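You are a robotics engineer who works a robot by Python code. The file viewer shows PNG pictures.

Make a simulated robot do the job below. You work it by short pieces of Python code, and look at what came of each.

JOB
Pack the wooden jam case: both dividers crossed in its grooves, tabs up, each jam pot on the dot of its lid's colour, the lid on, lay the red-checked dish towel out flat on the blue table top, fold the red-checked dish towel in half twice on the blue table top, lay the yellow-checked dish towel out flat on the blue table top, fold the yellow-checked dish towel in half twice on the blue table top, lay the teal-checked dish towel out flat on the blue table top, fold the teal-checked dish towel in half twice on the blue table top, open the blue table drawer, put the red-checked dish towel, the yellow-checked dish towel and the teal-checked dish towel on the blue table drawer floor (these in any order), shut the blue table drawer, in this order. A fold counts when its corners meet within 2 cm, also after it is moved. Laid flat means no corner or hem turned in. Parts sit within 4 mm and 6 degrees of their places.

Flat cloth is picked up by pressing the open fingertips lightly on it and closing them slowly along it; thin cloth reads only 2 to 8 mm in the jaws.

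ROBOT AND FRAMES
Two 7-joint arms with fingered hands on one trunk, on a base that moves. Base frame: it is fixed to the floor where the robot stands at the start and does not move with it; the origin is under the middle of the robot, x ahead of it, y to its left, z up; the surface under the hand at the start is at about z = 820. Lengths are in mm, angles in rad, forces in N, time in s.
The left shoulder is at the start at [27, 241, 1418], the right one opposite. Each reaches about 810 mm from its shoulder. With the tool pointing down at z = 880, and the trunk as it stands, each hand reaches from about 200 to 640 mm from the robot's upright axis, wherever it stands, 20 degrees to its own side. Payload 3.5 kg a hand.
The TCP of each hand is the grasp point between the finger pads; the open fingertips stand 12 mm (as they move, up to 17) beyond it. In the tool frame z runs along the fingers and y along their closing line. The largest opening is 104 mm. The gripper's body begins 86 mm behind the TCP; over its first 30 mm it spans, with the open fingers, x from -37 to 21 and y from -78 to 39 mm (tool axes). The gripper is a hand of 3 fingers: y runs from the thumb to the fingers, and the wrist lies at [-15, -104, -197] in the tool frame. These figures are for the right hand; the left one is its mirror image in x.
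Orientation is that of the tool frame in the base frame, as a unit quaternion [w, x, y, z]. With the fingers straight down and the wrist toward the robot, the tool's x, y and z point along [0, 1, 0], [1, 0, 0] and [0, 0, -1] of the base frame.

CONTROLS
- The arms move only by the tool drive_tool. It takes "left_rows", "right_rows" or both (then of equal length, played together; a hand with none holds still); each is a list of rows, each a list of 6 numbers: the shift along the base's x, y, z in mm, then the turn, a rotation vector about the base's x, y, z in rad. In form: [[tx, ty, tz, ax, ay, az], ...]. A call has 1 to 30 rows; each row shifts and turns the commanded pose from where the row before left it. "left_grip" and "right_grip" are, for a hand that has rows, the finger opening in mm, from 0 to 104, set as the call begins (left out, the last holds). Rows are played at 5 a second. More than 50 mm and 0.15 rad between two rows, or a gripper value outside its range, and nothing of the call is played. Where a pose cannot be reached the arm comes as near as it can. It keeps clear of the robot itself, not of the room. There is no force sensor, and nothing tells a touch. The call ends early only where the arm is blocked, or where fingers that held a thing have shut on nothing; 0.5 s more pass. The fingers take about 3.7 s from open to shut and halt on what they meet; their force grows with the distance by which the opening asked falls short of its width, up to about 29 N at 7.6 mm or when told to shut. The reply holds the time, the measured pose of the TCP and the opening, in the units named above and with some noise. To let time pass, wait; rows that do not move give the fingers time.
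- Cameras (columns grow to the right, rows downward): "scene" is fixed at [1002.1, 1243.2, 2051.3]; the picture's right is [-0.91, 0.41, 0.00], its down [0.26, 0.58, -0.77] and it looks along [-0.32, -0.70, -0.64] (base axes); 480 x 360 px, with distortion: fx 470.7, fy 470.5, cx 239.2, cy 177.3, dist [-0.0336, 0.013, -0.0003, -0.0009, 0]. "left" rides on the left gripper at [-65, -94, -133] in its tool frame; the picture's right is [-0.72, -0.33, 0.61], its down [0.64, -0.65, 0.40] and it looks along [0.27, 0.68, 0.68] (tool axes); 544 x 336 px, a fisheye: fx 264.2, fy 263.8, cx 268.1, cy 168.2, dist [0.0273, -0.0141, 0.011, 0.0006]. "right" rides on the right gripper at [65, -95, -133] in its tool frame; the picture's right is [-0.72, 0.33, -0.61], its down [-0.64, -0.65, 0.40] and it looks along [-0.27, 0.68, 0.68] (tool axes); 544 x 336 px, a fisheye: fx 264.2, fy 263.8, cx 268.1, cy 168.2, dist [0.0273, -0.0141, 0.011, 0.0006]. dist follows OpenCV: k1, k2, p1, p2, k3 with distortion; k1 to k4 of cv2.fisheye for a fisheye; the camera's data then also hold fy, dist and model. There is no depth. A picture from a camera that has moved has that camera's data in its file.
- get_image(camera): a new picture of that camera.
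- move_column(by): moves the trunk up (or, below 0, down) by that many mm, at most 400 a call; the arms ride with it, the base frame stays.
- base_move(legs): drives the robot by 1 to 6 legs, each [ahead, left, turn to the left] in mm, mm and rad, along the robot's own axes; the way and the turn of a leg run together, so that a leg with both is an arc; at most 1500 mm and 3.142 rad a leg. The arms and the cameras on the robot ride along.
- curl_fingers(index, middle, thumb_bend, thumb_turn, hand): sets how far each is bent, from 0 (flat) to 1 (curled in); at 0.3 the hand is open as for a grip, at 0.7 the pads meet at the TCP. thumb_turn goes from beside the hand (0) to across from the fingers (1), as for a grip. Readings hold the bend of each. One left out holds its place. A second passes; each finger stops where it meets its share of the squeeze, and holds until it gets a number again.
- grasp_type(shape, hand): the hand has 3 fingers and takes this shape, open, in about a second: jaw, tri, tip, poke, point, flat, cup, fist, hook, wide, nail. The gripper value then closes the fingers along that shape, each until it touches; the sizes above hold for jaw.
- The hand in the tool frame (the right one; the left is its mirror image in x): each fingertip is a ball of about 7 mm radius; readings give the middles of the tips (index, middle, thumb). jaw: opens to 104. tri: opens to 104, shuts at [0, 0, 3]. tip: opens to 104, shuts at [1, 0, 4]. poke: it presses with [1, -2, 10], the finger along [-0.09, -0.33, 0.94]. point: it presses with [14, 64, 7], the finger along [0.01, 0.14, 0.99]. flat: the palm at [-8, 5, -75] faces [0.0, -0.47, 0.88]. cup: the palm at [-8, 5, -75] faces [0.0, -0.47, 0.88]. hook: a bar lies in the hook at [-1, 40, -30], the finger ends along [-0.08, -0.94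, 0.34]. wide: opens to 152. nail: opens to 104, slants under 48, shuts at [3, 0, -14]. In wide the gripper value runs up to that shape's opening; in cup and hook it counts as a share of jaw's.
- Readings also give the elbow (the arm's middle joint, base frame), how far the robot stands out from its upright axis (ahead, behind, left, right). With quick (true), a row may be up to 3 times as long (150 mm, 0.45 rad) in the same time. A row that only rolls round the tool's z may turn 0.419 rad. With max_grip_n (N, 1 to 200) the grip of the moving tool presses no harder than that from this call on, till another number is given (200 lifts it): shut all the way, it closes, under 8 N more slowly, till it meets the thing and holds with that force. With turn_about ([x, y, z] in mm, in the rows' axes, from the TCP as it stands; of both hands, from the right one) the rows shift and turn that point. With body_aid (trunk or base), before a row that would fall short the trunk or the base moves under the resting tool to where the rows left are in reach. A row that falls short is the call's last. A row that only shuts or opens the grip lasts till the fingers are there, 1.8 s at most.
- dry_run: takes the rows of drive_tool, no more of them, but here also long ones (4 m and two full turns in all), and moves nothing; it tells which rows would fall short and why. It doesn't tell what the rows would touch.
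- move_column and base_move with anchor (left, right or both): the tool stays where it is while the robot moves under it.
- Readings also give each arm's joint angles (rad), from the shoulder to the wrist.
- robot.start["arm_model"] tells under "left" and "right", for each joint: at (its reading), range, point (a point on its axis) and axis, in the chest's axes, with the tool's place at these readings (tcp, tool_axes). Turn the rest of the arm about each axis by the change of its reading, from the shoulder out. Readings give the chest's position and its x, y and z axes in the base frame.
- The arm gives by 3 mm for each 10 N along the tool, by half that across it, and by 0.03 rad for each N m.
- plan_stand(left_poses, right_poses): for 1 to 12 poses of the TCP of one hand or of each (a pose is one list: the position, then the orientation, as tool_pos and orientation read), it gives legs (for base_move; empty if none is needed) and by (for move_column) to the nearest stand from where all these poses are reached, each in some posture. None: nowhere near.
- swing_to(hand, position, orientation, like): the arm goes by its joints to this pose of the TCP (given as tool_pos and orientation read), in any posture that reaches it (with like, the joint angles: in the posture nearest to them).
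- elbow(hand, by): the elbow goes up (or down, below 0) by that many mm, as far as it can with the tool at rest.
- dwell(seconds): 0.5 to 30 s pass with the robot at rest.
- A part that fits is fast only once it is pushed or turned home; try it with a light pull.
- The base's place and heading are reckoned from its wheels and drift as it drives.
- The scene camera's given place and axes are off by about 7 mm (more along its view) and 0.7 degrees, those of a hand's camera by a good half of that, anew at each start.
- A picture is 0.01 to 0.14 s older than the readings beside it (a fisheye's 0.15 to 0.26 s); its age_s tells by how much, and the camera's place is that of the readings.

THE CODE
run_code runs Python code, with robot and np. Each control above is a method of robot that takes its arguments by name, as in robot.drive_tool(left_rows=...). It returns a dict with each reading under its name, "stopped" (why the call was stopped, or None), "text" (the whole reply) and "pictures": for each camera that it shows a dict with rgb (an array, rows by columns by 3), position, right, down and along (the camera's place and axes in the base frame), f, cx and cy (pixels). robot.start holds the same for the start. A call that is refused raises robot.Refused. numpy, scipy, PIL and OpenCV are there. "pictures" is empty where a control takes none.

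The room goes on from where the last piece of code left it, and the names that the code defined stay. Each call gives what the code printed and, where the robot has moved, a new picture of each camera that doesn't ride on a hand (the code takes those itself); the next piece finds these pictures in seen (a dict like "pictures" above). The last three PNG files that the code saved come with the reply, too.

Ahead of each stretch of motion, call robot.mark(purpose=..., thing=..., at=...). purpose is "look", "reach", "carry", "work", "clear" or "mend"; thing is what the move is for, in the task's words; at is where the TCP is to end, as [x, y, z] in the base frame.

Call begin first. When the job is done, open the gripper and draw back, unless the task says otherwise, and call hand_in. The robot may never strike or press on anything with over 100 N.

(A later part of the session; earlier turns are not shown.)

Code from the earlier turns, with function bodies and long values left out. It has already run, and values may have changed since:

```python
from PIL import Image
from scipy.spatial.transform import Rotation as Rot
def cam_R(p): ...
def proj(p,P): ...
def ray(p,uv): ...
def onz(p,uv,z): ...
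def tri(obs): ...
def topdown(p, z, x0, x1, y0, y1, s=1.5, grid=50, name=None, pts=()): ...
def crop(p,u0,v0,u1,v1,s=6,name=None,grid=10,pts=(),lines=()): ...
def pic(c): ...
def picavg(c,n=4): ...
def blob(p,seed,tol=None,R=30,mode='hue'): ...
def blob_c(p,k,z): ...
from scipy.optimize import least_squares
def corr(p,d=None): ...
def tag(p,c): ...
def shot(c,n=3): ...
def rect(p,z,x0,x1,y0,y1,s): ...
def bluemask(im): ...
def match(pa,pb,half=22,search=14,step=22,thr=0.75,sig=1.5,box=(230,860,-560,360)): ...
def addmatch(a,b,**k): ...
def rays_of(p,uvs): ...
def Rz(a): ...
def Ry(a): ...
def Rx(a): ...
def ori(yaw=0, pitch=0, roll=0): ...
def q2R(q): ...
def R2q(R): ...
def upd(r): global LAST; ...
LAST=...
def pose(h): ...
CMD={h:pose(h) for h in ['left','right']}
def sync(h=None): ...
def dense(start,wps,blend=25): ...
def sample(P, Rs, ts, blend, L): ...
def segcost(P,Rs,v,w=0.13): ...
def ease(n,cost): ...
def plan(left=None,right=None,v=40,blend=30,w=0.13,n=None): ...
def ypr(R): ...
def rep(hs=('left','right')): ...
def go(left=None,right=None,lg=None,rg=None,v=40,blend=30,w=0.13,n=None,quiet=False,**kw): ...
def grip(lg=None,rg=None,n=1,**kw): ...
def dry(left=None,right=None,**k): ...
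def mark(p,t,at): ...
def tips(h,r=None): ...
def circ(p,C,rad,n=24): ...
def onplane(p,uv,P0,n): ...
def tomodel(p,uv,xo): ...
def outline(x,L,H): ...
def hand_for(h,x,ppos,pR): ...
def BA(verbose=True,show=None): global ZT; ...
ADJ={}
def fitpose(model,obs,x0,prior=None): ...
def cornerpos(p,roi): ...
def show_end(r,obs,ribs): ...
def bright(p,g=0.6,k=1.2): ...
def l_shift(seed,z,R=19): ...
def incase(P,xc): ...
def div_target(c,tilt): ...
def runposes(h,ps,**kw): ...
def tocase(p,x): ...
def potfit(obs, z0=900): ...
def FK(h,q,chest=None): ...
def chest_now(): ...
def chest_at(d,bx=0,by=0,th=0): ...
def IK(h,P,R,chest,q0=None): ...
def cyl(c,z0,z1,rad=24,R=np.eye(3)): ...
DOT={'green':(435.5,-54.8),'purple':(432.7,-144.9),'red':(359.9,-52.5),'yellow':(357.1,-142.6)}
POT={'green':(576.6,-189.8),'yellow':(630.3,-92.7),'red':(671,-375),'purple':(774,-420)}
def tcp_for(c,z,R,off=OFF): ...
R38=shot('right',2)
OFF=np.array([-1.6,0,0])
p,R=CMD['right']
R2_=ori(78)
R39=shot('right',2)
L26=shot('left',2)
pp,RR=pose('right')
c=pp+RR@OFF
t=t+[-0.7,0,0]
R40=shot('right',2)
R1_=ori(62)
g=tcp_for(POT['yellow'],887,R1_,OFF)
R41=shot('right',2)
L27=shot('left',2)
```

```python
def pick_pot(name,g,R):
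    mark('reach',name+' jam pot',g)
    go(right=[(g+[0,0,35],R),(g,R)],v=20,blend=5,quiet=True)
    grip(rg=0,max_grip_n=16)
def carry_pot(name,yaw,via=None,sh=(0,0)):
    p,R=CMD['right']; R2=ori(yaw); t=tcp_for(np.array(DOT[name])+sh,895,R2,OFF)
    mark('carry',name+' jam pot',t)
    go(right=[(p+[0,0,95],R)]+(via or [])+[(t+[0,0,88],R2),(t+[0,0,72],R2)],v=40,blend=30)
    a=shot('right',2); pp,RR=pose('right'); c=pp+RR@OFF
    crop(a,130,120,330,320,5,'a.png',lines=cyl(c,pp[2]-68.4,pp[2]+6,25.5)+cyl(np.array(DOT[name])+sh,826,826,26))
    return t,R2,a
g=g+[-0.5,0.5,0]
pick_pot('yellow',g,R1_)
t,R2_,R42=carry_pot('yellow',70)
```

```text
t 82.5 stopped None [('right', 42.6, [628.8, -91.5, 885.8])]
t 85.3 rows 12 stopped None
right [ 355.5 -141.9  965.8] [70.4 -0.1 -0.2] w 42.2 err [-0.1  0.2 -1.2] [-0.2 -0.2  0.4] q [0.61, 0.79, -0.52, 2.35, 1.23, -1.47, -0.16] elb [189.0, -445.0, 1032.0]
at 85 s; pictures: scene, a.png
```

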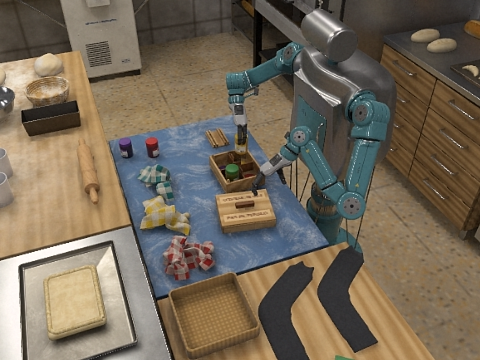

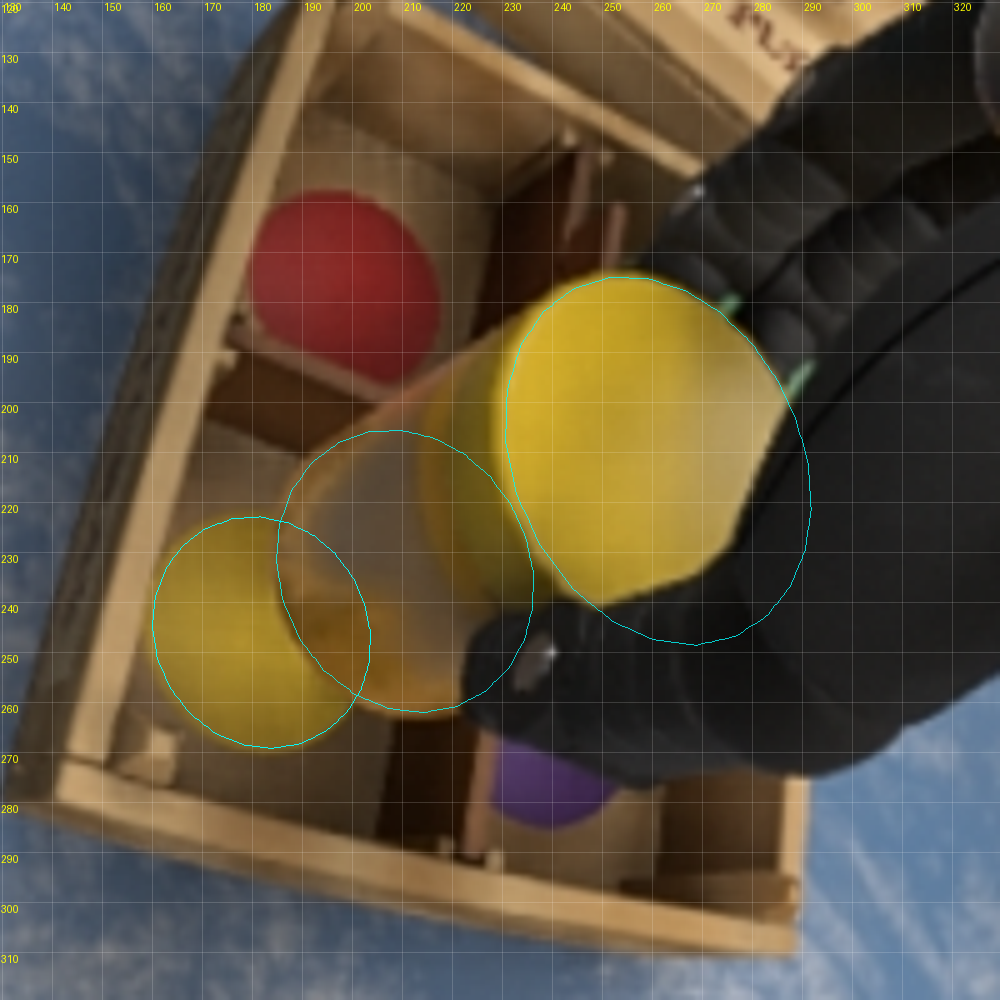

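```python
def place_pot(name,t,R2):
    mark('carry',name+' jam pot',t)
    p=CMD['right'][0]
    zs=[]; z=p[2]-t[2]
    for dz in [8,16,18,14,8,5,3]:
        z-=dz*(p[2]-t[2])/72; zs.append(z)
    runposes('right',[(t+[0,0,max(z,0)],R2) for z in zs])
    mark('clear',name+' jam pot',t+[0,0,50]); grip(rg=62)
place_pot('yellow',t,R2_)
R43=shot('right',2); crop(R43,150,130,330,300,5,'a.png',lines=cyl(DOT['yellow'],826,900.5,25.5))
R1_=ori(25); g=tcp_for(POT['red'],887,R1_,OFF)
mark('reach','red jam pot',g)
go(right=[(t+[0,0,55],R2_),(g+[0,0,52],R1_)],rg=72,v=45,blend=20)
R44=shot('right',3); crop(R44,150,120,360,290,5,'b.png',lines=cyl(POT['red'],817.5,892,25.5)+cyl(POT['purple'],817.5,892,25.5),pts=tips('right'))
```

```text
t 87.0 None
right [ 356.7 -142.   894.2] [70.4 -0.1 -0.2] w 42.2 err [ 1.1  0.1 -0.8] [-0.2 -0.2  0.4] q [0.44, 0.8, -0.58, 2.26, 1.09, -1.3, -0.3] elb [157.0, -445.0, 1012.9]
t 88.2 stopped None [('right', 64.0, [356.6, -142.0, 894.9])]
t 91.0 rows 12 stopped None
right [ 670.8 -373.   938.5] [25.5 -0.3 -0. ] w 75.0 err [ 0.5  0.5 -0.5] [-0.1  0.2  0.5] q [1.2, 0.54, -0.48, 0.75, 1.03, -1.19, -0.59] elb [309.0, -384.0, 1112.0]
at 91 s; pictures: scene, a.png, b.png
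```

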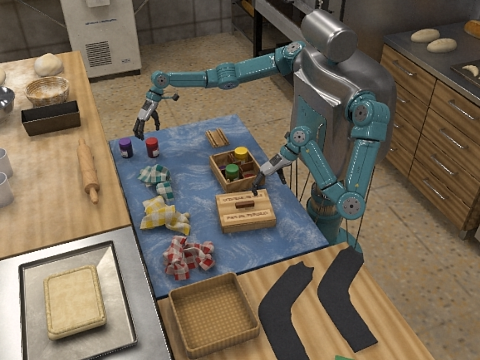

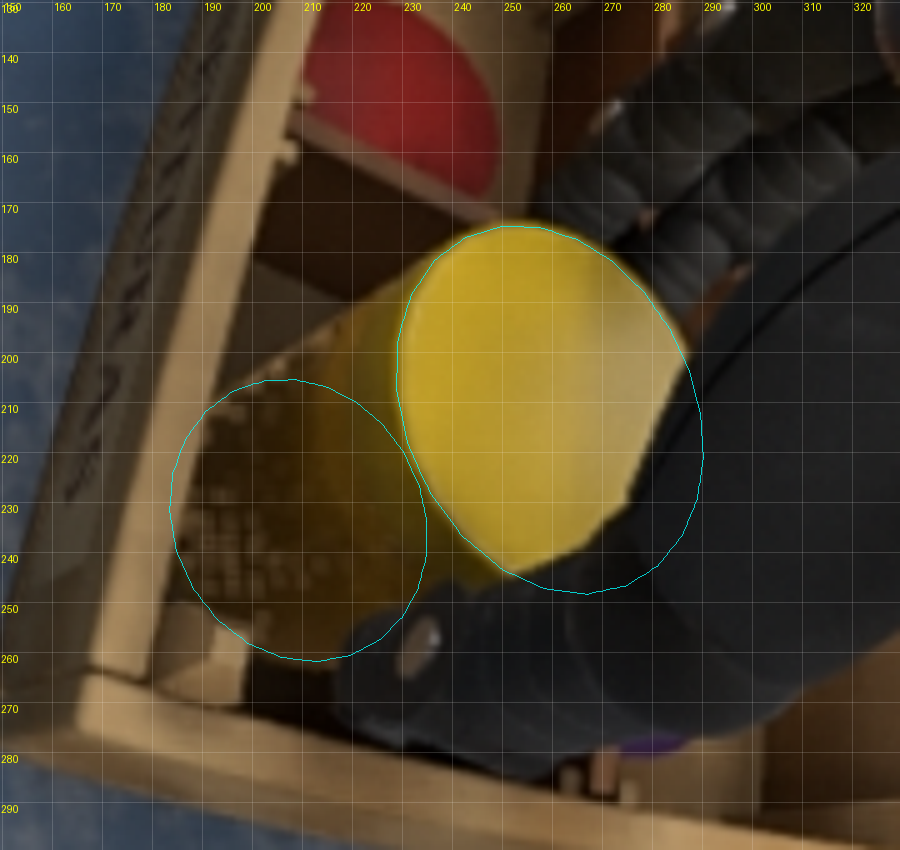

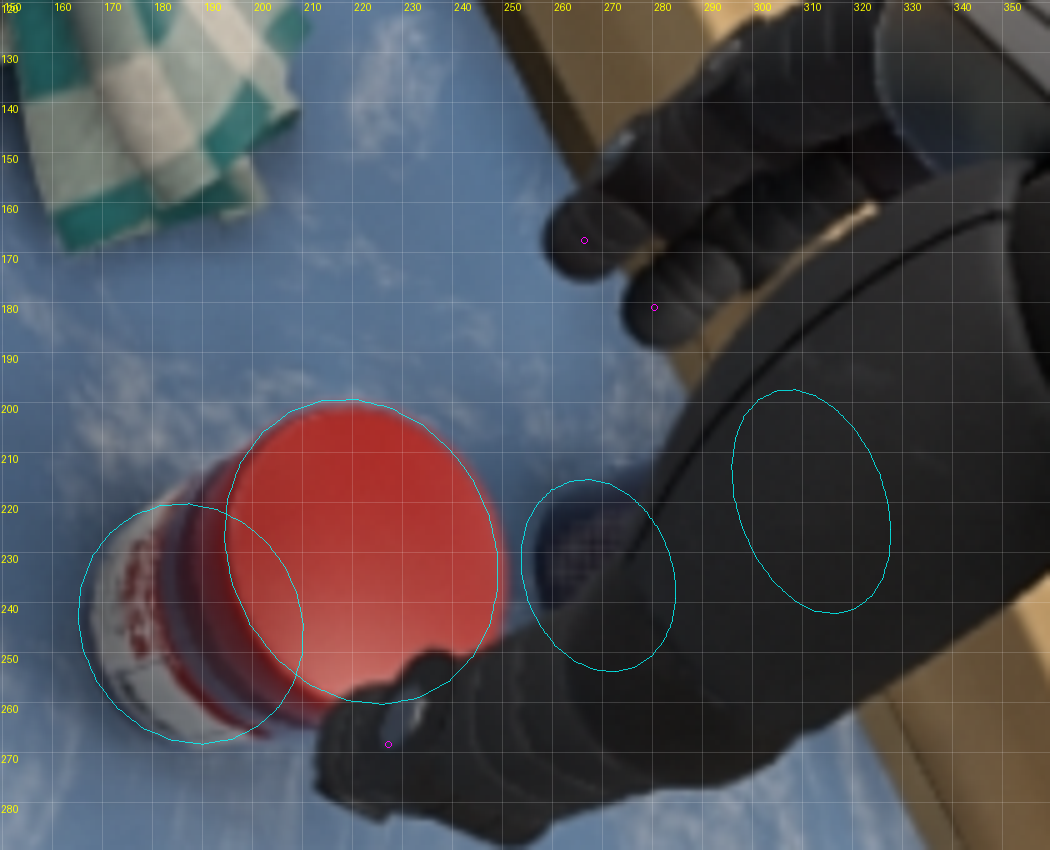

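```python
g=g+[0.6,-1.2,0]
pick_pot('red',g,R1_)
p,R=CMD['right']; R2_=ori(72); t=tcp_for(DOT['red'],895,R2_,OFF)
mark('carry','red jam pot',t)
go(right=[(p+[0,0,60],R),(p+[-40,30,105],ori(30)),(t+[10,-10,100],R2_),(t+[0,0,80],R2_)],v=42,blend=30)
R45=shot('right',2); pp,RR=pose('right'); c=pp+RR@OFF
crop(R45,130,120,330,320,5,'a.png',lines=cyl(c,pp[2]-68.4,pp[2]+6,25.5)+cyl(np.array(DOT['red']),826,826,26))
L28=shot('left',2); crop(L28,390,0,544,170,6,'c.png',lines=cyl(c,pp[2]-68.4,pp[2]+6,25.5)+cyl(DOT['red'],826,826,26))
```

```text
t 94.4 stopped None [('right', 41.6, [671.7, -374.8, 885.4])]
t 97.9 rows 15 stopped None
right [359.  -51.7 974.3] [72.2 -0.4 -0.2] w 39.3 err [ 0.6  0.3 -0.7] [-0.5 -0.   0.2] q [0.8, 0.5, -0.75, 2.28, 1.06, -1.58, 0.02] elb [251.0, -368.0, 1015.0]
at 98 s; pictures: scene, a.png, c.png
```

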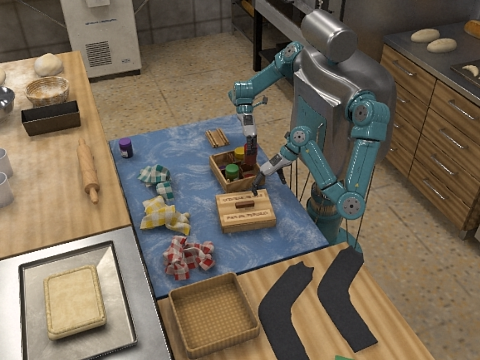

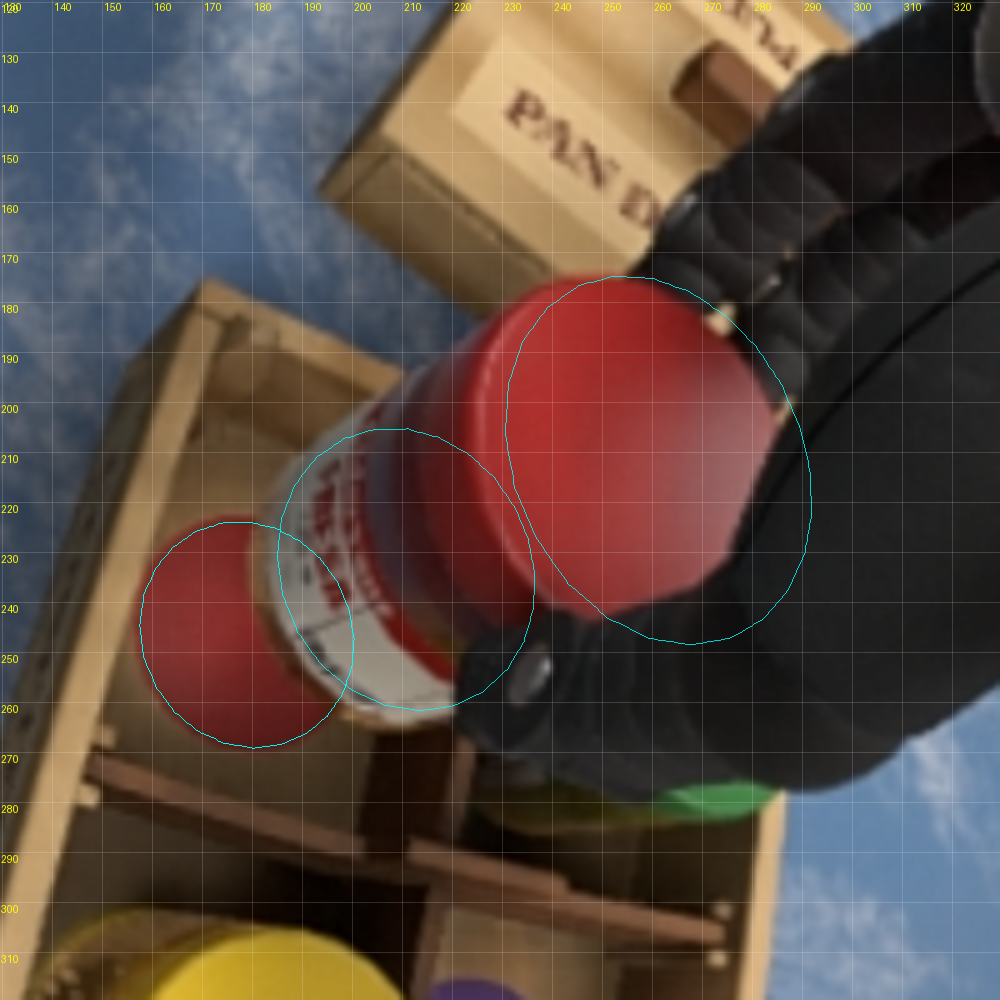

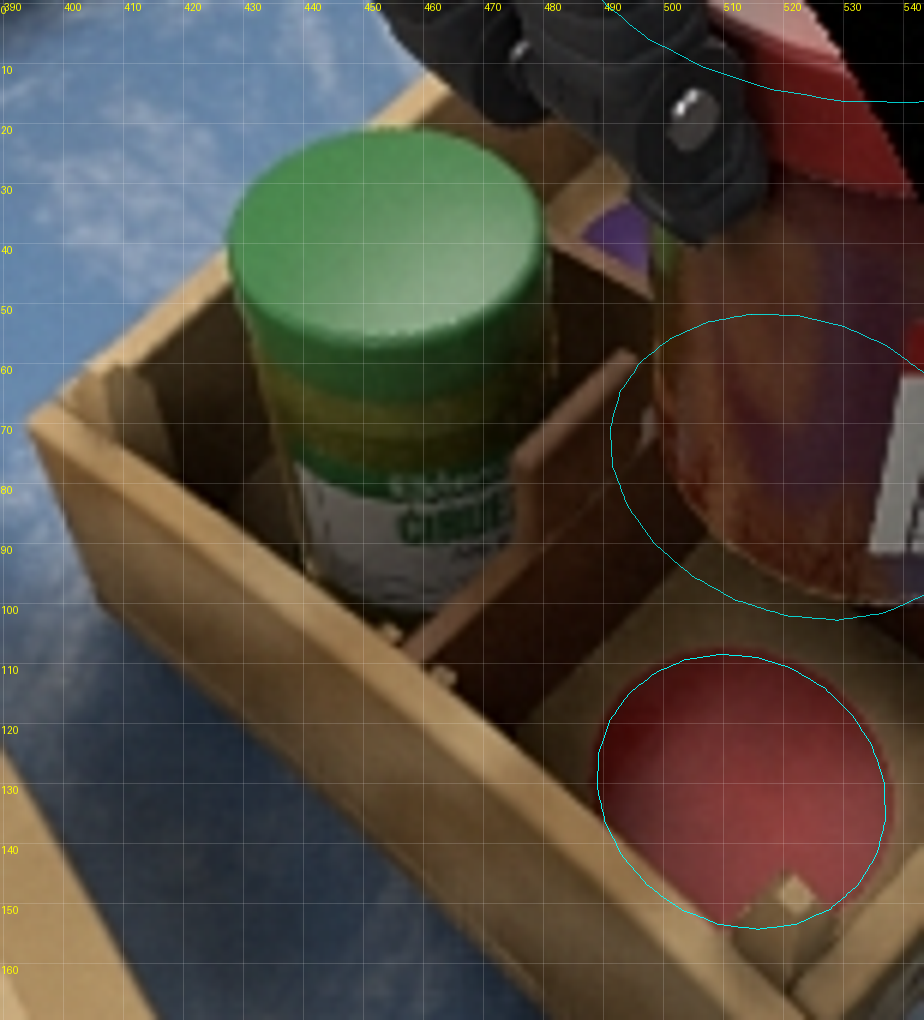

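```python
def fitpot(views,x0,rt=25.3,rb=25.0,H=74.5):
    t=np.linspace(0,2*np.pi,181); U=np.c_[np.cos(t),np.sin(t),0*t]
    def f(x):
        R=Rot.from_rotvec([x[3],x[4],0]).as_matrix(); out=[]
        for p,top,bot in views:
            for pts,C in ((top,x[:3]+(U*rt+[0,0,H-0.7])@R.T),(bot,x[:3]+(U*rb+[0,0,1.5])@R.T)):
                if len(pts)==0: continue
                c=proj(p,C); 
                for q in pts:
                    d=np.linalg.norm(c-q,axis=1); i=d.argmin(); tg=c[(i+1)%180]-c[i-1]; n=np.array([tg[1],-tg[0]])/np.linalg.norm(tg); out.append((q-c[i])@n)
        return np.r_[np.array(out)/0.6,(x-x0)/[6,6,2,.05,.05]]
    s=least_squares(f,np.array(x0,float),x_scale=[1,1,1,.02,.02]); print((s.fun[:-5]*.6).round(1).tolist()); x=s.x
    print('bottom',x[:3].round(1),'tilt',np.degrees(x[3:]).round(1)); return x
xp=fitpot([(R45,[(224.3,200),(227.5,186.5),(240,175),(250,174.3),(265,179),(278,191),(283.5,201),(227.5,222),(238,238),(246,243.3)],[(179.3,232),(181.5,243),(186.5,252),(197,262),(207,265)]),(L28,[],[(500.5,76),(508,89),(520,97),(533,100)])],[c[0],c[1],pp[2]-68.4,0,0])
print(LAST['right_fingertips'],DOT['red'])
Rp=Rot.from_rotvec([xp[3],xp[4],0]).as_matrix()
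crop(R45,130,120,330,320,5,'a.png',lines=cyl(xp[:2],xp[2],xp[2]+74.5,25.3,Rp))
```

```text
[0.5, 0.0, -0.5, 0.0, -0.6, -0.9, -0.8, -0.4, -0.8, 0.0, -0.7, -0.3, -0.1, -0.8, -0.8, -0.4, -0.7, -0.4, 0.2]
bottom [355.4 -56.9 907.4] tilt [-2.2 -0.1]
[[5.9, 24.9, 3.3], [-12.2, 22.5, 3.3], [-0.3, -34.8, 2.4]] (359.9, -52.5)
at 98 s; pictures: a.png
```

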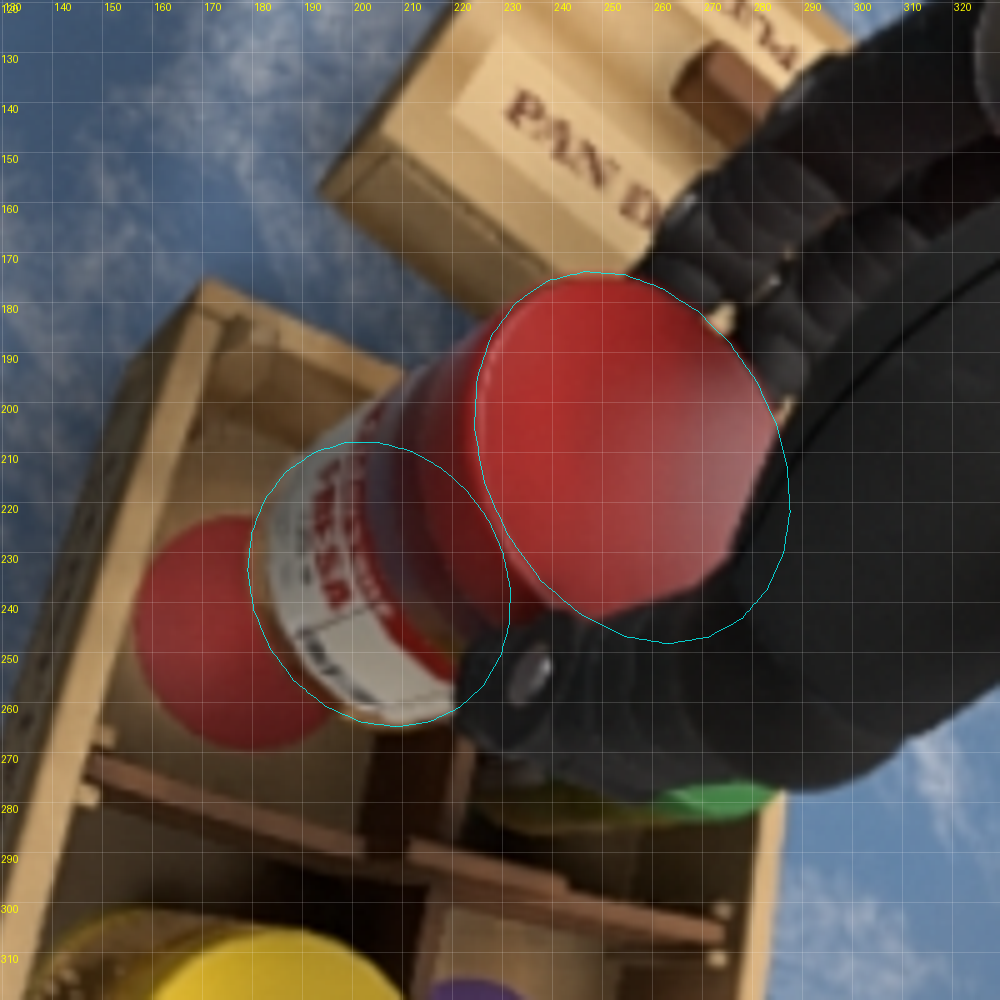

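```python
p,R=CMD['right']; R2_=Rx(1.7)@R; t=np.array([p[0]+3.6,p[1]+2.2,894.5])
mark('carry','red jam pot',t)
runposes('right',[(t+[0,0,z],R2_) for z in (76,70,56,38,22,11,4,0.0)])
R46=shot('right',2); L29=shot('left',2)
crop(R46,150,130,330,300,5,'a.png',lines=cyl(DOT['red'],826,900.5,25.3)); crop(L29,420,0,544,170,6,'c.png',lines=cyl(DOT['red'],826,900.5,25.3))
print(LAST['right_fingertips'])
```

```text
t 99.9 None
right [362.8 -49.3 894.2] [72.2  1.4  0.5] w 39.3 err [ 0.8  0.5 -0.3] [-0.2 -0.   0.2] q [0.61, 0.55, -0.81, 2.18, 0.93, -1.35, -0.15] elb [207.0, -380.0, 988.0]
[[5.9, 24.9, 3.3], [-12.2, 22.5, 3.3], [-0.3, -34.8, 2.4]]
at 100 s; pictures: scene, a.png, c.png
```

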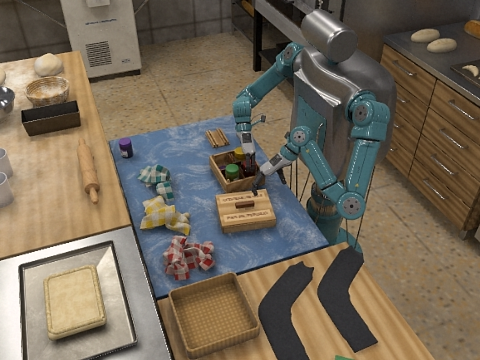

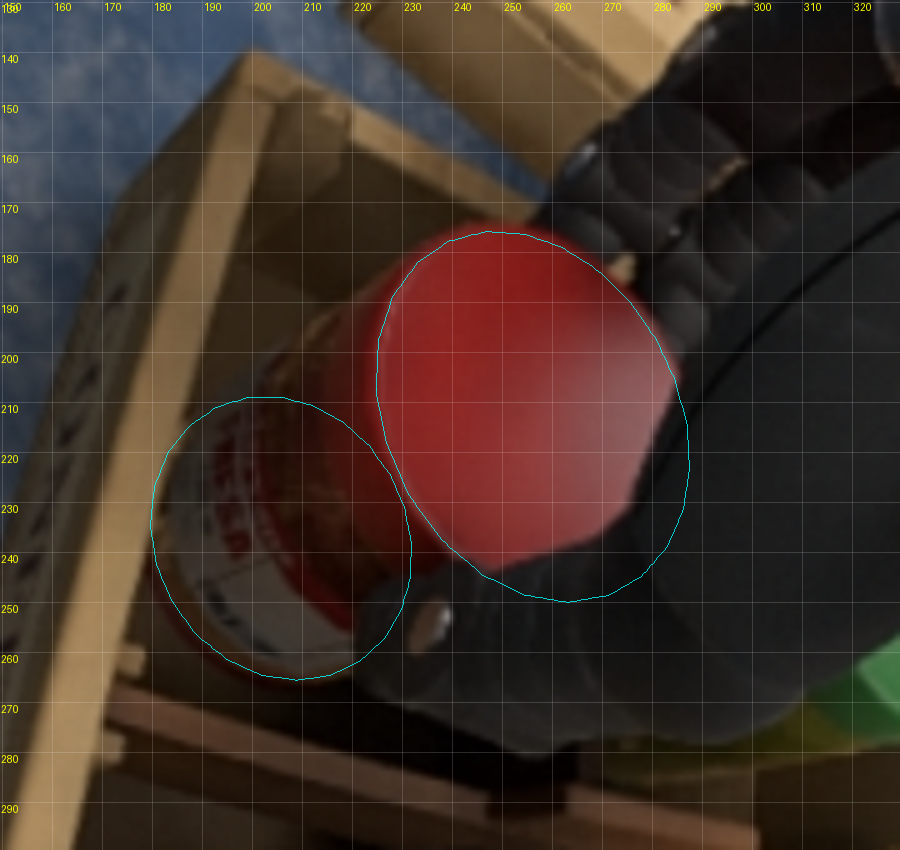

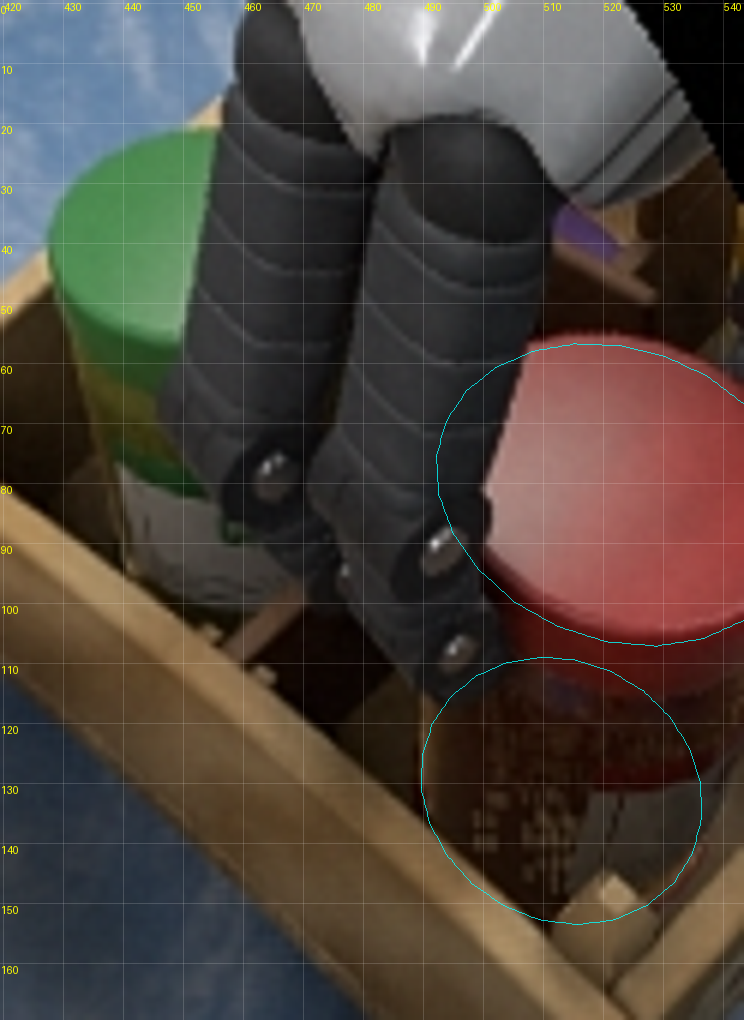

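```python
mark('clear','red jam pot',t+[0,0,55]); grip(rg=62)
for d in (280,300,330):
    ch=chest_at(d)
    print(d,[(pt,yw,int(IK('right',np.array([775,-420,887]),ori(yw,pt),ch)[1]),int(IK('right',np.array([775,-420,935]),ori(yw,pt),ch)[1])) for pt in (8,12,15) for yw in (-15,-5)])
    qL=[0.9,0.5,-0.7,1.6,1.2,-1.4,-0.8]
    print('  left',[(IK('left',np.array(P,float),ori(yw),ch,qL)[1].round(),IK('left',np.array(P,float),ori(yw),ch,qL)[2].round().tolist()) for P,yw in [([463,123,945],-104),([463,123,870],-104),([463,123,960],-60),([396,-99,960],-2),([396,-99,925],-2)]])
    print('  right cell',[(IK('right',np.array(P,float),ori(yw,12),ch)[1].round(),IK('right',np.array(P,float),ori(yw,12),ch)[2].round().tolist()) for P,yw in [([433,-145,990],60),([433,-145,895],60)]])
ch=chest_now(); print([(IK('left',np.array(P,float),ori(yw),ch,qL)[1].round(),IK('left',np.array(P,float),ori(yw),ch,qL)[0].round(2).tolist()) for P,yw in [([463,123,945],-104),([463,123,870],-104),([396,-99,960],-2),([396,-99,925],-2)]])
```

```text
t 101.3 stopped None [('right', 63.2, [362.8, -49.2, 893.0])]
280 [(8, -15, 8, 5), (8, -5, 12, 9), (12, -15, 0, 0), (12, -5, 4, 1), (15, -15, 0, 0), (15, -5, 0, 0)]
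  left [(np.float64(0.0), [314.0, 369.0, 999.0]), (np.float64(0.0), [291.0, 373.0, 966.0]), (np.float64(0.0), [289.0, 389.0, 979.0]), (np.float64(0.0), [371.0, 181.0, 1094.0]), (np.float64(0.0), [363.0, 182.0, 1057.0])]
  right cell [(np.float64(0.0), [241.0, -442.0, 979.0]), (np.float64(0.0), [189.0, -448.0, 945.0])]
300 [(8, -15, 4, 2), (8, -5, 8, 6), (12, -15, 0, 0), (12, -5, 0, 0), (15, -15, 0, 0), (15, -5, 0, 0)]
  left [(np.float64(0.0), [323.0, 369.0, 987.0]), (np.float64(0.0), [299.0, 374.0, 953.0]), (np.float64(0.0), [301.0, 389.0, 970.0]), (np.float64(0.0), [376.0, 180.0, 1096.0]), (np.float64(0.0), [372.0, 181.0, 1061.0])]
  right cell [(np.float64(0.0), [254.0, -441.0, 969.0]), (np.float64(0.0), [200.0, -448.0, 930.0])]
330 [(8, -15, 0, 0), (8, -5, 3, 3), (12, -15, 0, 0), (12, -5, 0, 0), (15, -15, 0, 0), (15, -5, 0, 0)]
  left [(np.float64(0.0), [336.0, 367.0, 972.0]), (np.float64(0.0), [311.0, 375.0, 934.0]), (np.float64(0.0), [318.0, 388.0, 959.0]), (np.float64(0.0), [381.0, 178.0, 1097.0]), (np.float64(0.0), [381.0, 179.0, 1065.0])]
  right cell [(np.float64(0.0), [275.0, -438.0, 955.0]), (np.float64(0.0), [219.0, -448.0, 909.0])]
[(np.float64(0.0), [0.96, 0.49, -0.69, 1.59, 1.48, -1.66, -1.0]), (np.float64(0.0), [0.86, 0.47, -0.73, 1.49, 1.4, -1.54, -1.15]), (np.float64(0.0), [1.19, -0.09, -1.37, 1.83, 0.44, -1.95, 1.51]), (np.float64(0.0), [0.97, -0.1, -1.3, 1.8, 0.19, -1.93, 1.34])]
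at 101 s; pictures: scene
```

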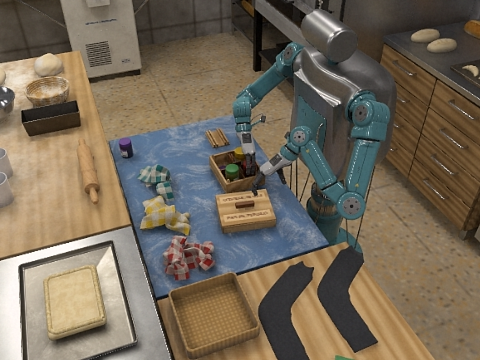

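```python
p,R=CMD['right']; pl,Rl=CMD['left']; R1_=ori(-10,12)
print(IK('right',np.array([705,-392,945.]),R1_,chest_now())[1],IK('left',np.array([450,300,1100.]),ori(-45),chest_now())[1],IK('left',np.array([450,300,1000.]),ori(-45),chest_at(300))[1])
mark('reach','purple jam pot',[775,-420,887])
go(right=[(p+[0,0,55],R),([705,-392,945],R1_)],left=[(pl+[10,10,40],Rl),([450,300,1100],ori(-45))],rg=72,v=45,blend=20)
r=upd(robot.move_column(by=-100,anchor='right')); sync('left'); rep(); print(r['chest position'],r['chest axes'],r['stopped'])
R47=shot('right',3); crop(R47,150,120,360,290,5,'b.png',lines=cyl(POT['purple'],817.5,892,25.3),pts=tips('right'))
L30=shot('left',3); Image.fromarray(L30['rgb']).resize((1632,1008),Image.BICUBIC).save('c.png')
```

```text
0.0009742345173325847 0.0010824676289636866 0.0010736565513059333
t 104.5 rows 14 stopped None
left [ 449.9  300.1 1098.9] [-45.2   0.1  -0. ] w 103.7 err [-0.1  0.1 -1.1] [-0.1 -0.  -0.2] q [0.96, 1.11, -0.36, 1.99, 1.56, -1.53, -0.1] elb [188.0, 506.0, 1140.0]
right [ 705.3 -391.8  944.6] [-9.8 11.6  0. ] w 70.8 err [ 0.3  0.2 -0.4] [0.1 0.4 0.2] q [1.01, 0.51, -0.39, 1.06, 0.44, -1.0, 0.25] elb [287.0, -379.0, 1067.0]
left [449.2 299.9 999.9] [-45.1   0.3   0. ] w 103.7 err [0. 0. 0.] [0. 0. 0.] q [0.94, 1.2, -0.25, 2.11, 1.62, -1.49, -0.05] elb [192.0, 519.0, 1046.0]
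right [ 705.4 -392.3  945.3] [-9.8 11.7 -0.1] w 70.8 err [ 0.4 -0.3  0.3] [-0.1  0.3  0.2] q [1.15, 0.6, -0.34, 1.35, 0.5, -1.32, 0.29] elb [316.0, -404.0, 987.0]
[75.0, -0.0, 1117.9] [[0.978, 0.0, -0.2086], [0.0, 1.0, 0.0], [0.2086, 0.0, 0.978]] None
at 107 s; pictures: scene, b.png, c.png
```

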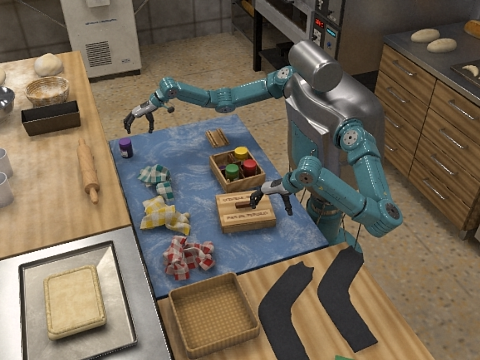

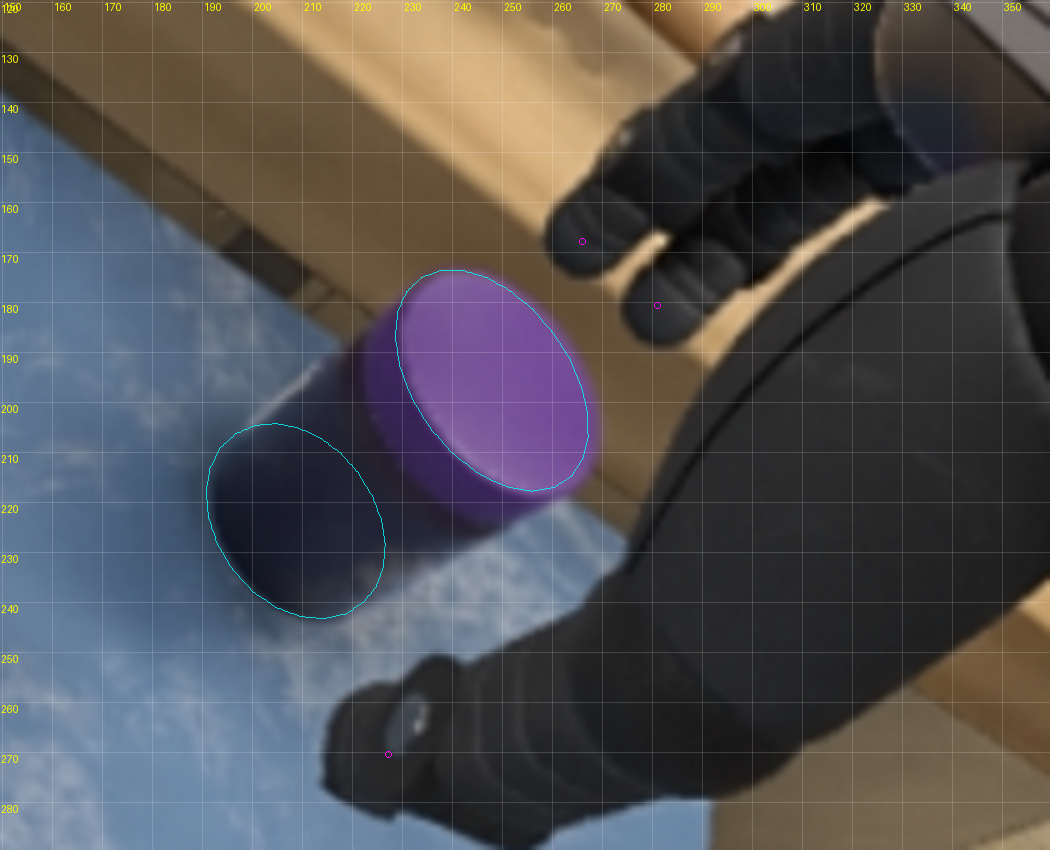

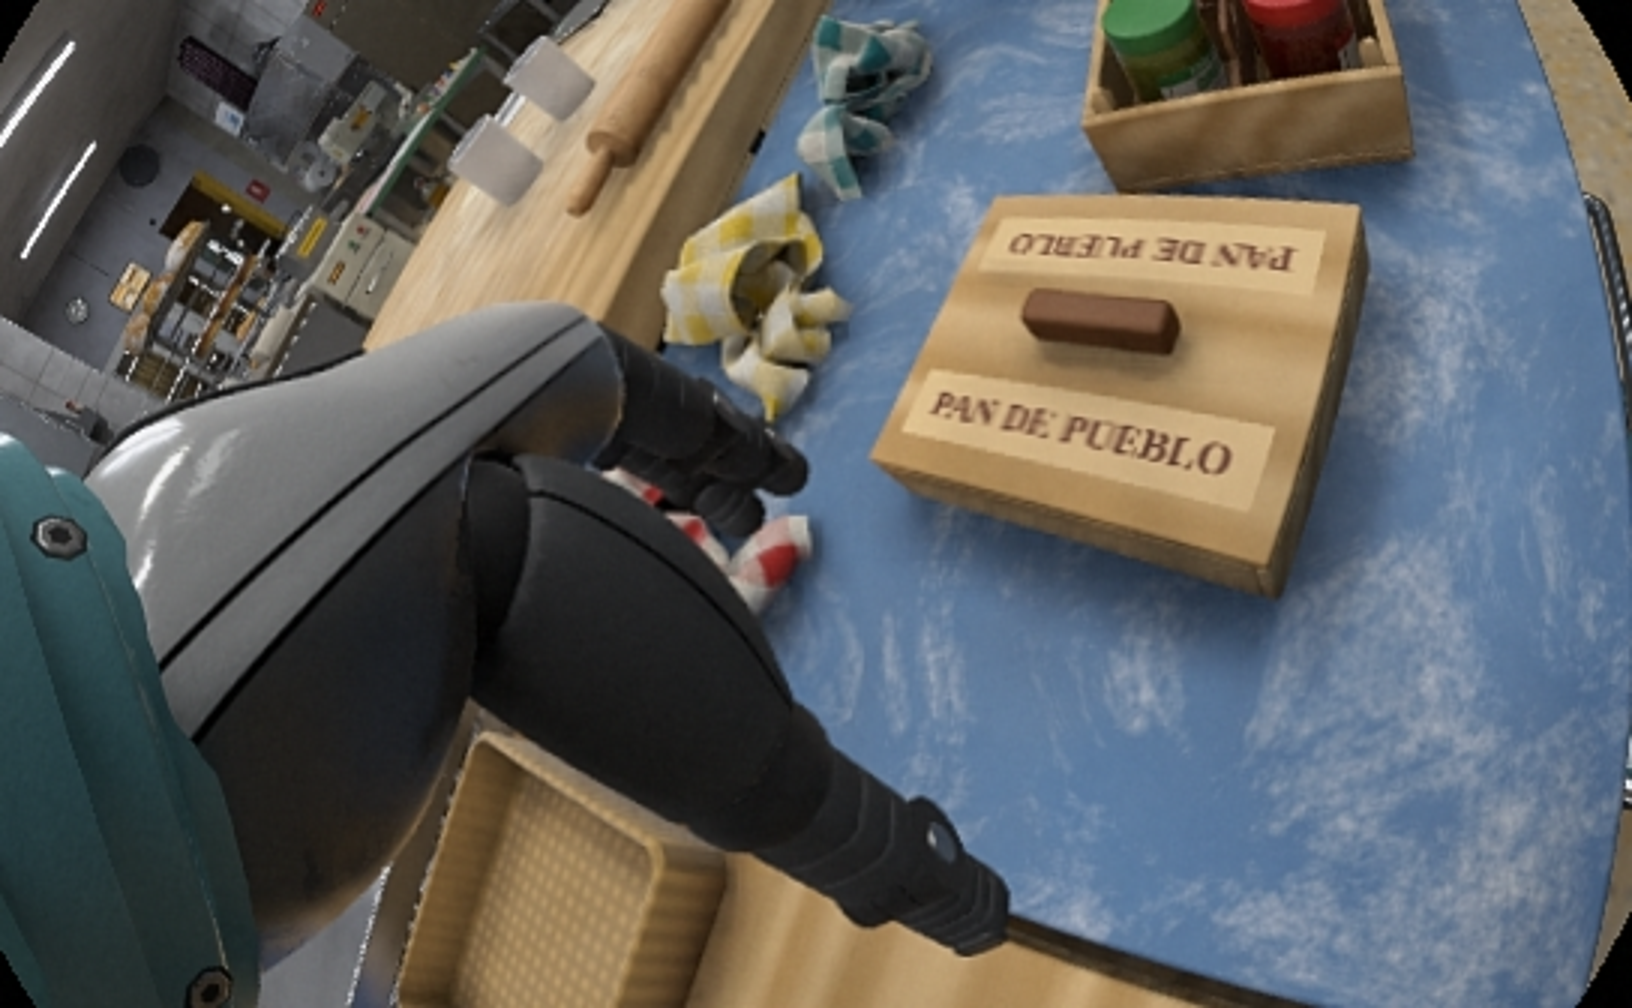

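```python
ch=chest_now()
print([(pt,yw,IK('right',np.array([774.5,-421,887]),ori(yw,pt),ch)[1].round(1),IK('right',np.array([774.5,-421,940]),ori(yw,pt),ch)[0][3].round(2),IK('right',np.array([774.5,-421,887]),ori(yw,pt),ch)[0][3].round(2)) for pt in (2,4,6,8) for yw in (-15,-5)])
xp=fitpot([(R47,[(229,185),(232,176),(238,173),(250,176.5),(261,186),(269,200),(268.5,212),(258,218),(245,213),(234,200)],[(191.3,220),(194,231),(203,241),(212,244)])],[774,-420,817.7,0,0])
# far wooden table: corner seen in L30, R35, S0
print(tri([(ADJ['R35'],(239,17.5)),(ADJ['S0'],(131,224.3))]))
for uv in [(200,122),(257,166)]: print([onz(R47,uv,z).round(0) for z in (860,880,900)])
print([onz(ADJ['S0'],(110,150),z).round(0) for z in (860,880,900)])
```

```text
[(2, -15, np.float64(7.5), np.float64(0.2), np.float64(0.2)), (2, -5, np.float64(11.1), np.float64(0.2), np.float64(0.2)), (4, -15, np.float64(2.9), np.float64(0.2), np.float64(0.2)), (4, -5, np.float64(6.6), np.float64(0.2), np.float64(0.2)), (6, -15, np.float64(0.0), np.float64(0.42), np.float64(0.38)), (6, -5, np.float64(2.2), np.float64(0.2), np.float64(0.2)), (8, -15, np.float64(0.0), np.float64(0.57), np.float64(0.54)), (8, -5, np.float64(0.0), np.float64(0.45), np.float64(0.4))]
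[-0.4, -0.5, -0.3, 0.3, 0.1, -0.9, -0.9, -0.1, -0.1, 0.3, -0.1, -0.5, -0.3, 0.5]
bottom [ 767.9 -418.4  822.9] tilt [-0.1  1.7]
(array([871.6,  55.5, 874.3]), [[-0.6, 0.0], [-0.3, -0.2]])
[array([ 870., -349.,  860.]), array([ 843., -345.,  880.]), array([ 815., -341.,  900.])]
[array([ 866., -447.,  860.]), array([ 839., -433.,  880.]), array([ 812., -419.,  900.])]
[array([ 839., -425.,  860.]), array([ 841., -397.,  880.]), array([ 844., -369.,  900.])]
at 107 s; pictures: none, as the robot has not moved
```

```python
rep()
print(POT,DOT)
```

```text
left [449.2 299.9 999.9] [-45.1   0.3   0. ] w 103.7 err [0. 0. 0.] [0. 0. 0.] q [0.94, 1.2, -0.25, 2.11, 1.62, -1.49, -0.05] elb [192.0, 519.0, 1046.0]
right [ 705.4 -392.3  945.3] [-9.8 11.7 -0.1] w 70.8 err [ 0.4 -0.3  0.3] [-0.1  0.3  0.2] q [1.15, 0.6, -0.34, 1.35, 0.5, -1.32, 0.29] elb [316.0, -404.0, 987.0]
{'green': (572.0, -118.0), 'yellow': (630.3, -92.7), 'red': (671, -375), 'purple': (774, -420)} {'green': (435.5, -54.8), 'purple': (432.7, -144.9), 'red': (359.9, -52.5), 'yellow': (357.1, -142.6)}
at 107 s; pictures: none, as the robot has not moved
```

```python
a=shot('right',3); s=shot('scene',3)
c=(774.3,-421)
crop(a,100,20,400,336,3,'a.png',grid=20,lines=cyl(c,818,892,25.3))
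crop(s,0,0,480,360,2,'b.png',grid=0)
Rp=ori(-10,9)
g=tcp_for(c,887,Rp); print(g)
dry(right=[(g+[0,0,55],Rp),(g,Rp)],v=20,blend=5)
```

```text
[ 773.9820845  -419.67465965  887.        ]
8 every row is in reach
right fingertips at the last pose, as now bent (base frame): [[818.0, -421.0, 888.0], [815.0, -438.0, 889.0], [732.0, -412.0, 876.0]]
at 107 s; pictures: scene, a.png, b.png
```

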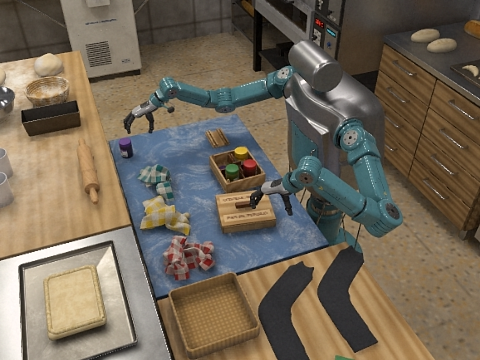

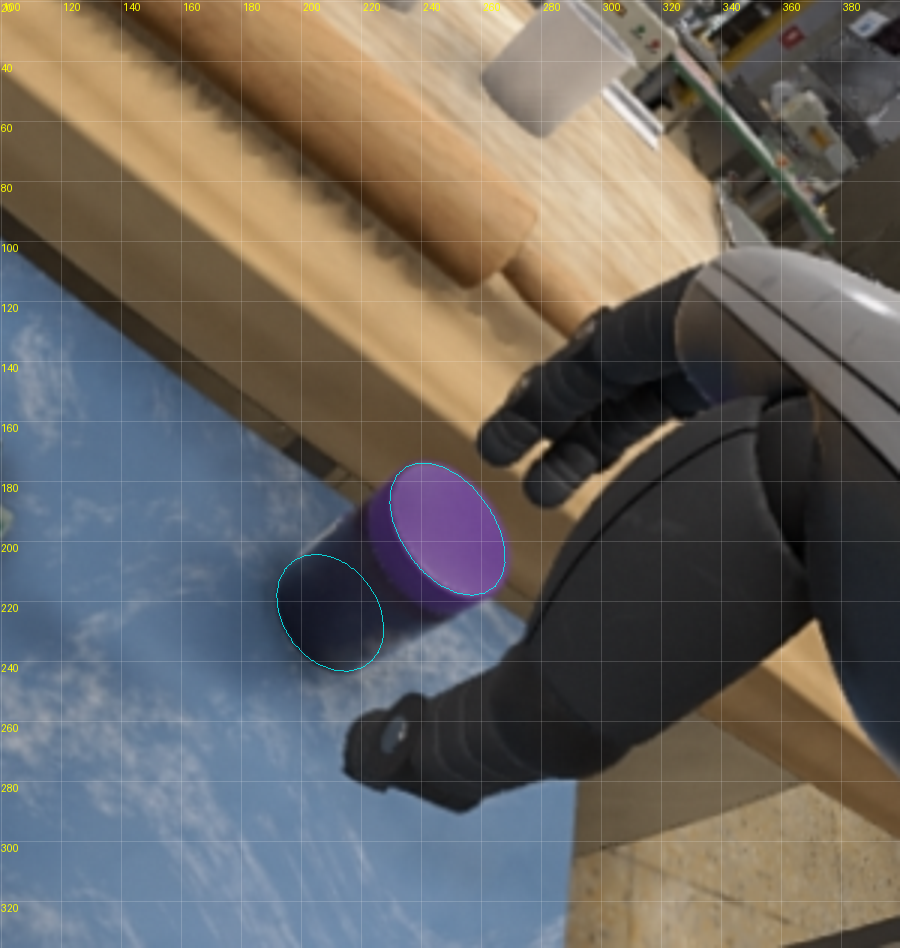

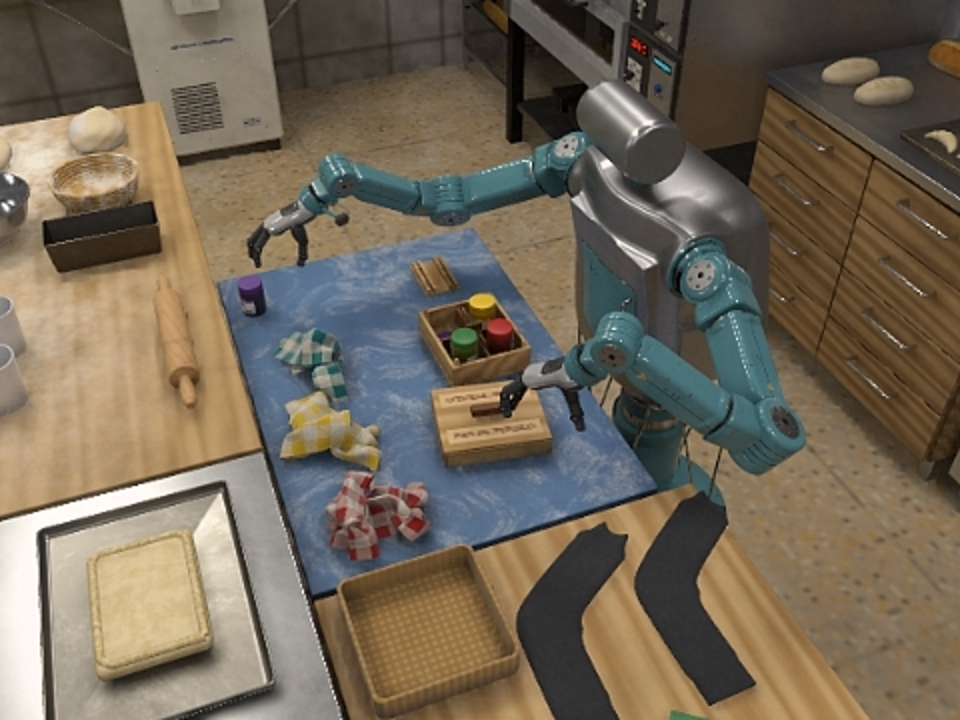

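```python
Rp=ori(-10,8)
g=tcp_for(c,885,Rp)
mark('reach','purple jam pot',g)
go(right=[(g+[0,0,52],Rp)],rg=68,v=30)
a=shot('right',3)
crop(a,160,130,330,310,5,'a.png',grid=10,lines=cyl(c,818,892,25.3))
print(tips('right'))
```

```text
t 107.8 rows 4 stopped None
right [ 774.1 -419.6  936.4] [-9.6  7.7  0.1] w 67.0 err [ 0.1  0.1 -0.6] [0.1 0.3 0.4] q [1.55, 0.41, -0.4, 0.52, 0.51, -1.04, -0.01] elb [374.0, -351.0, 1074.0]
[[ 815.82620658 -419.65405669  938.05552491]
 [ 812.33599319 -437.0156642   938.36047582]
 [ 734.06284402 -413.33107178  927.87552467]]
at 108 s; pictures: scene, a.png
```

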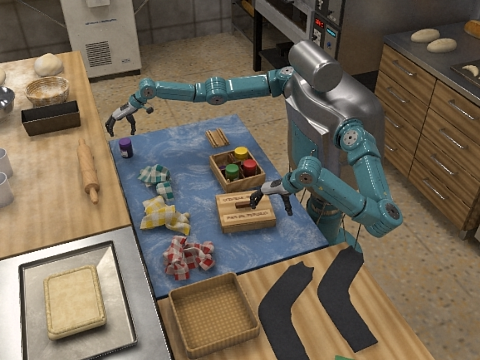

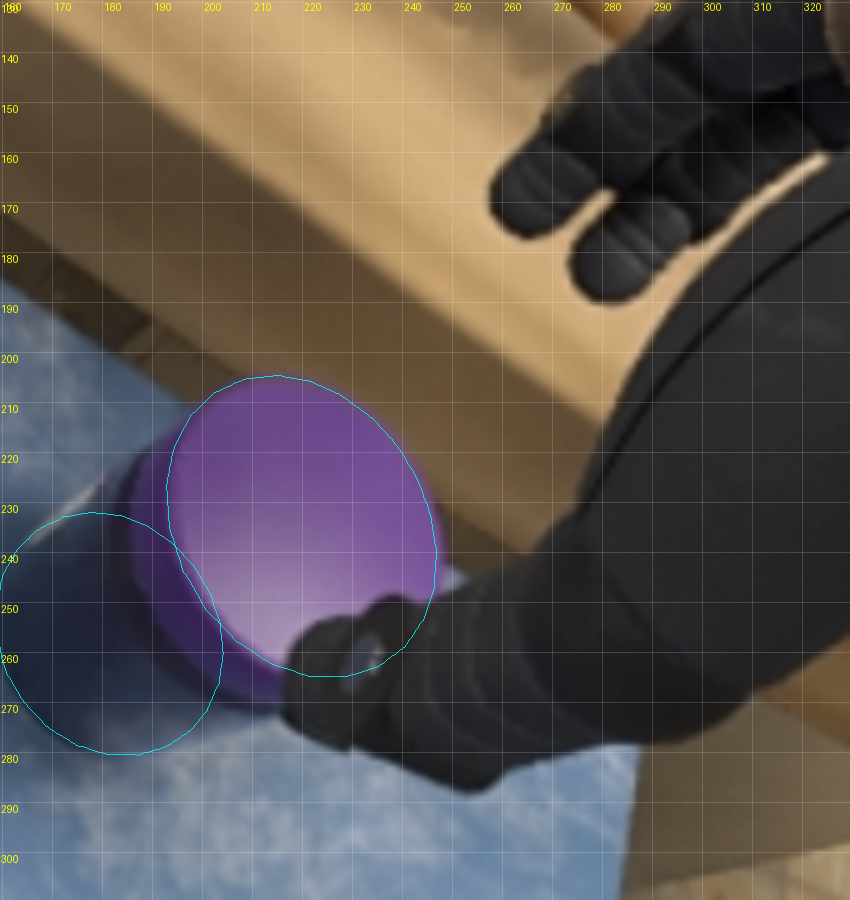

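```python
c=(774.5,-421.5); g=tcp_for(c,885,Rp)
pick_pot('purple',g,Rp)
a=shot('right',2); pp,RR=pose('right'); cc=pp+RR@OFF
crop(a,130,120,330,320,5,'a.png',lines=cyl(cc,818,892,25.3)); print(cc, tips('right'))
```

```text
t 111.2 stopped None [('right', 42.6, [775.2, -419.8, 884.7])]
[ 774.92919248 -421.37690803  884.6950668 ] [[ 799.85141106 -418.7528599   883.27471737]
 [ 796.17413191 -434.2561299   883.89619733]
 [ 740.24785192 -413.16437949  876.904111  ]]
at 111 s; pictures: scene, a.png
```

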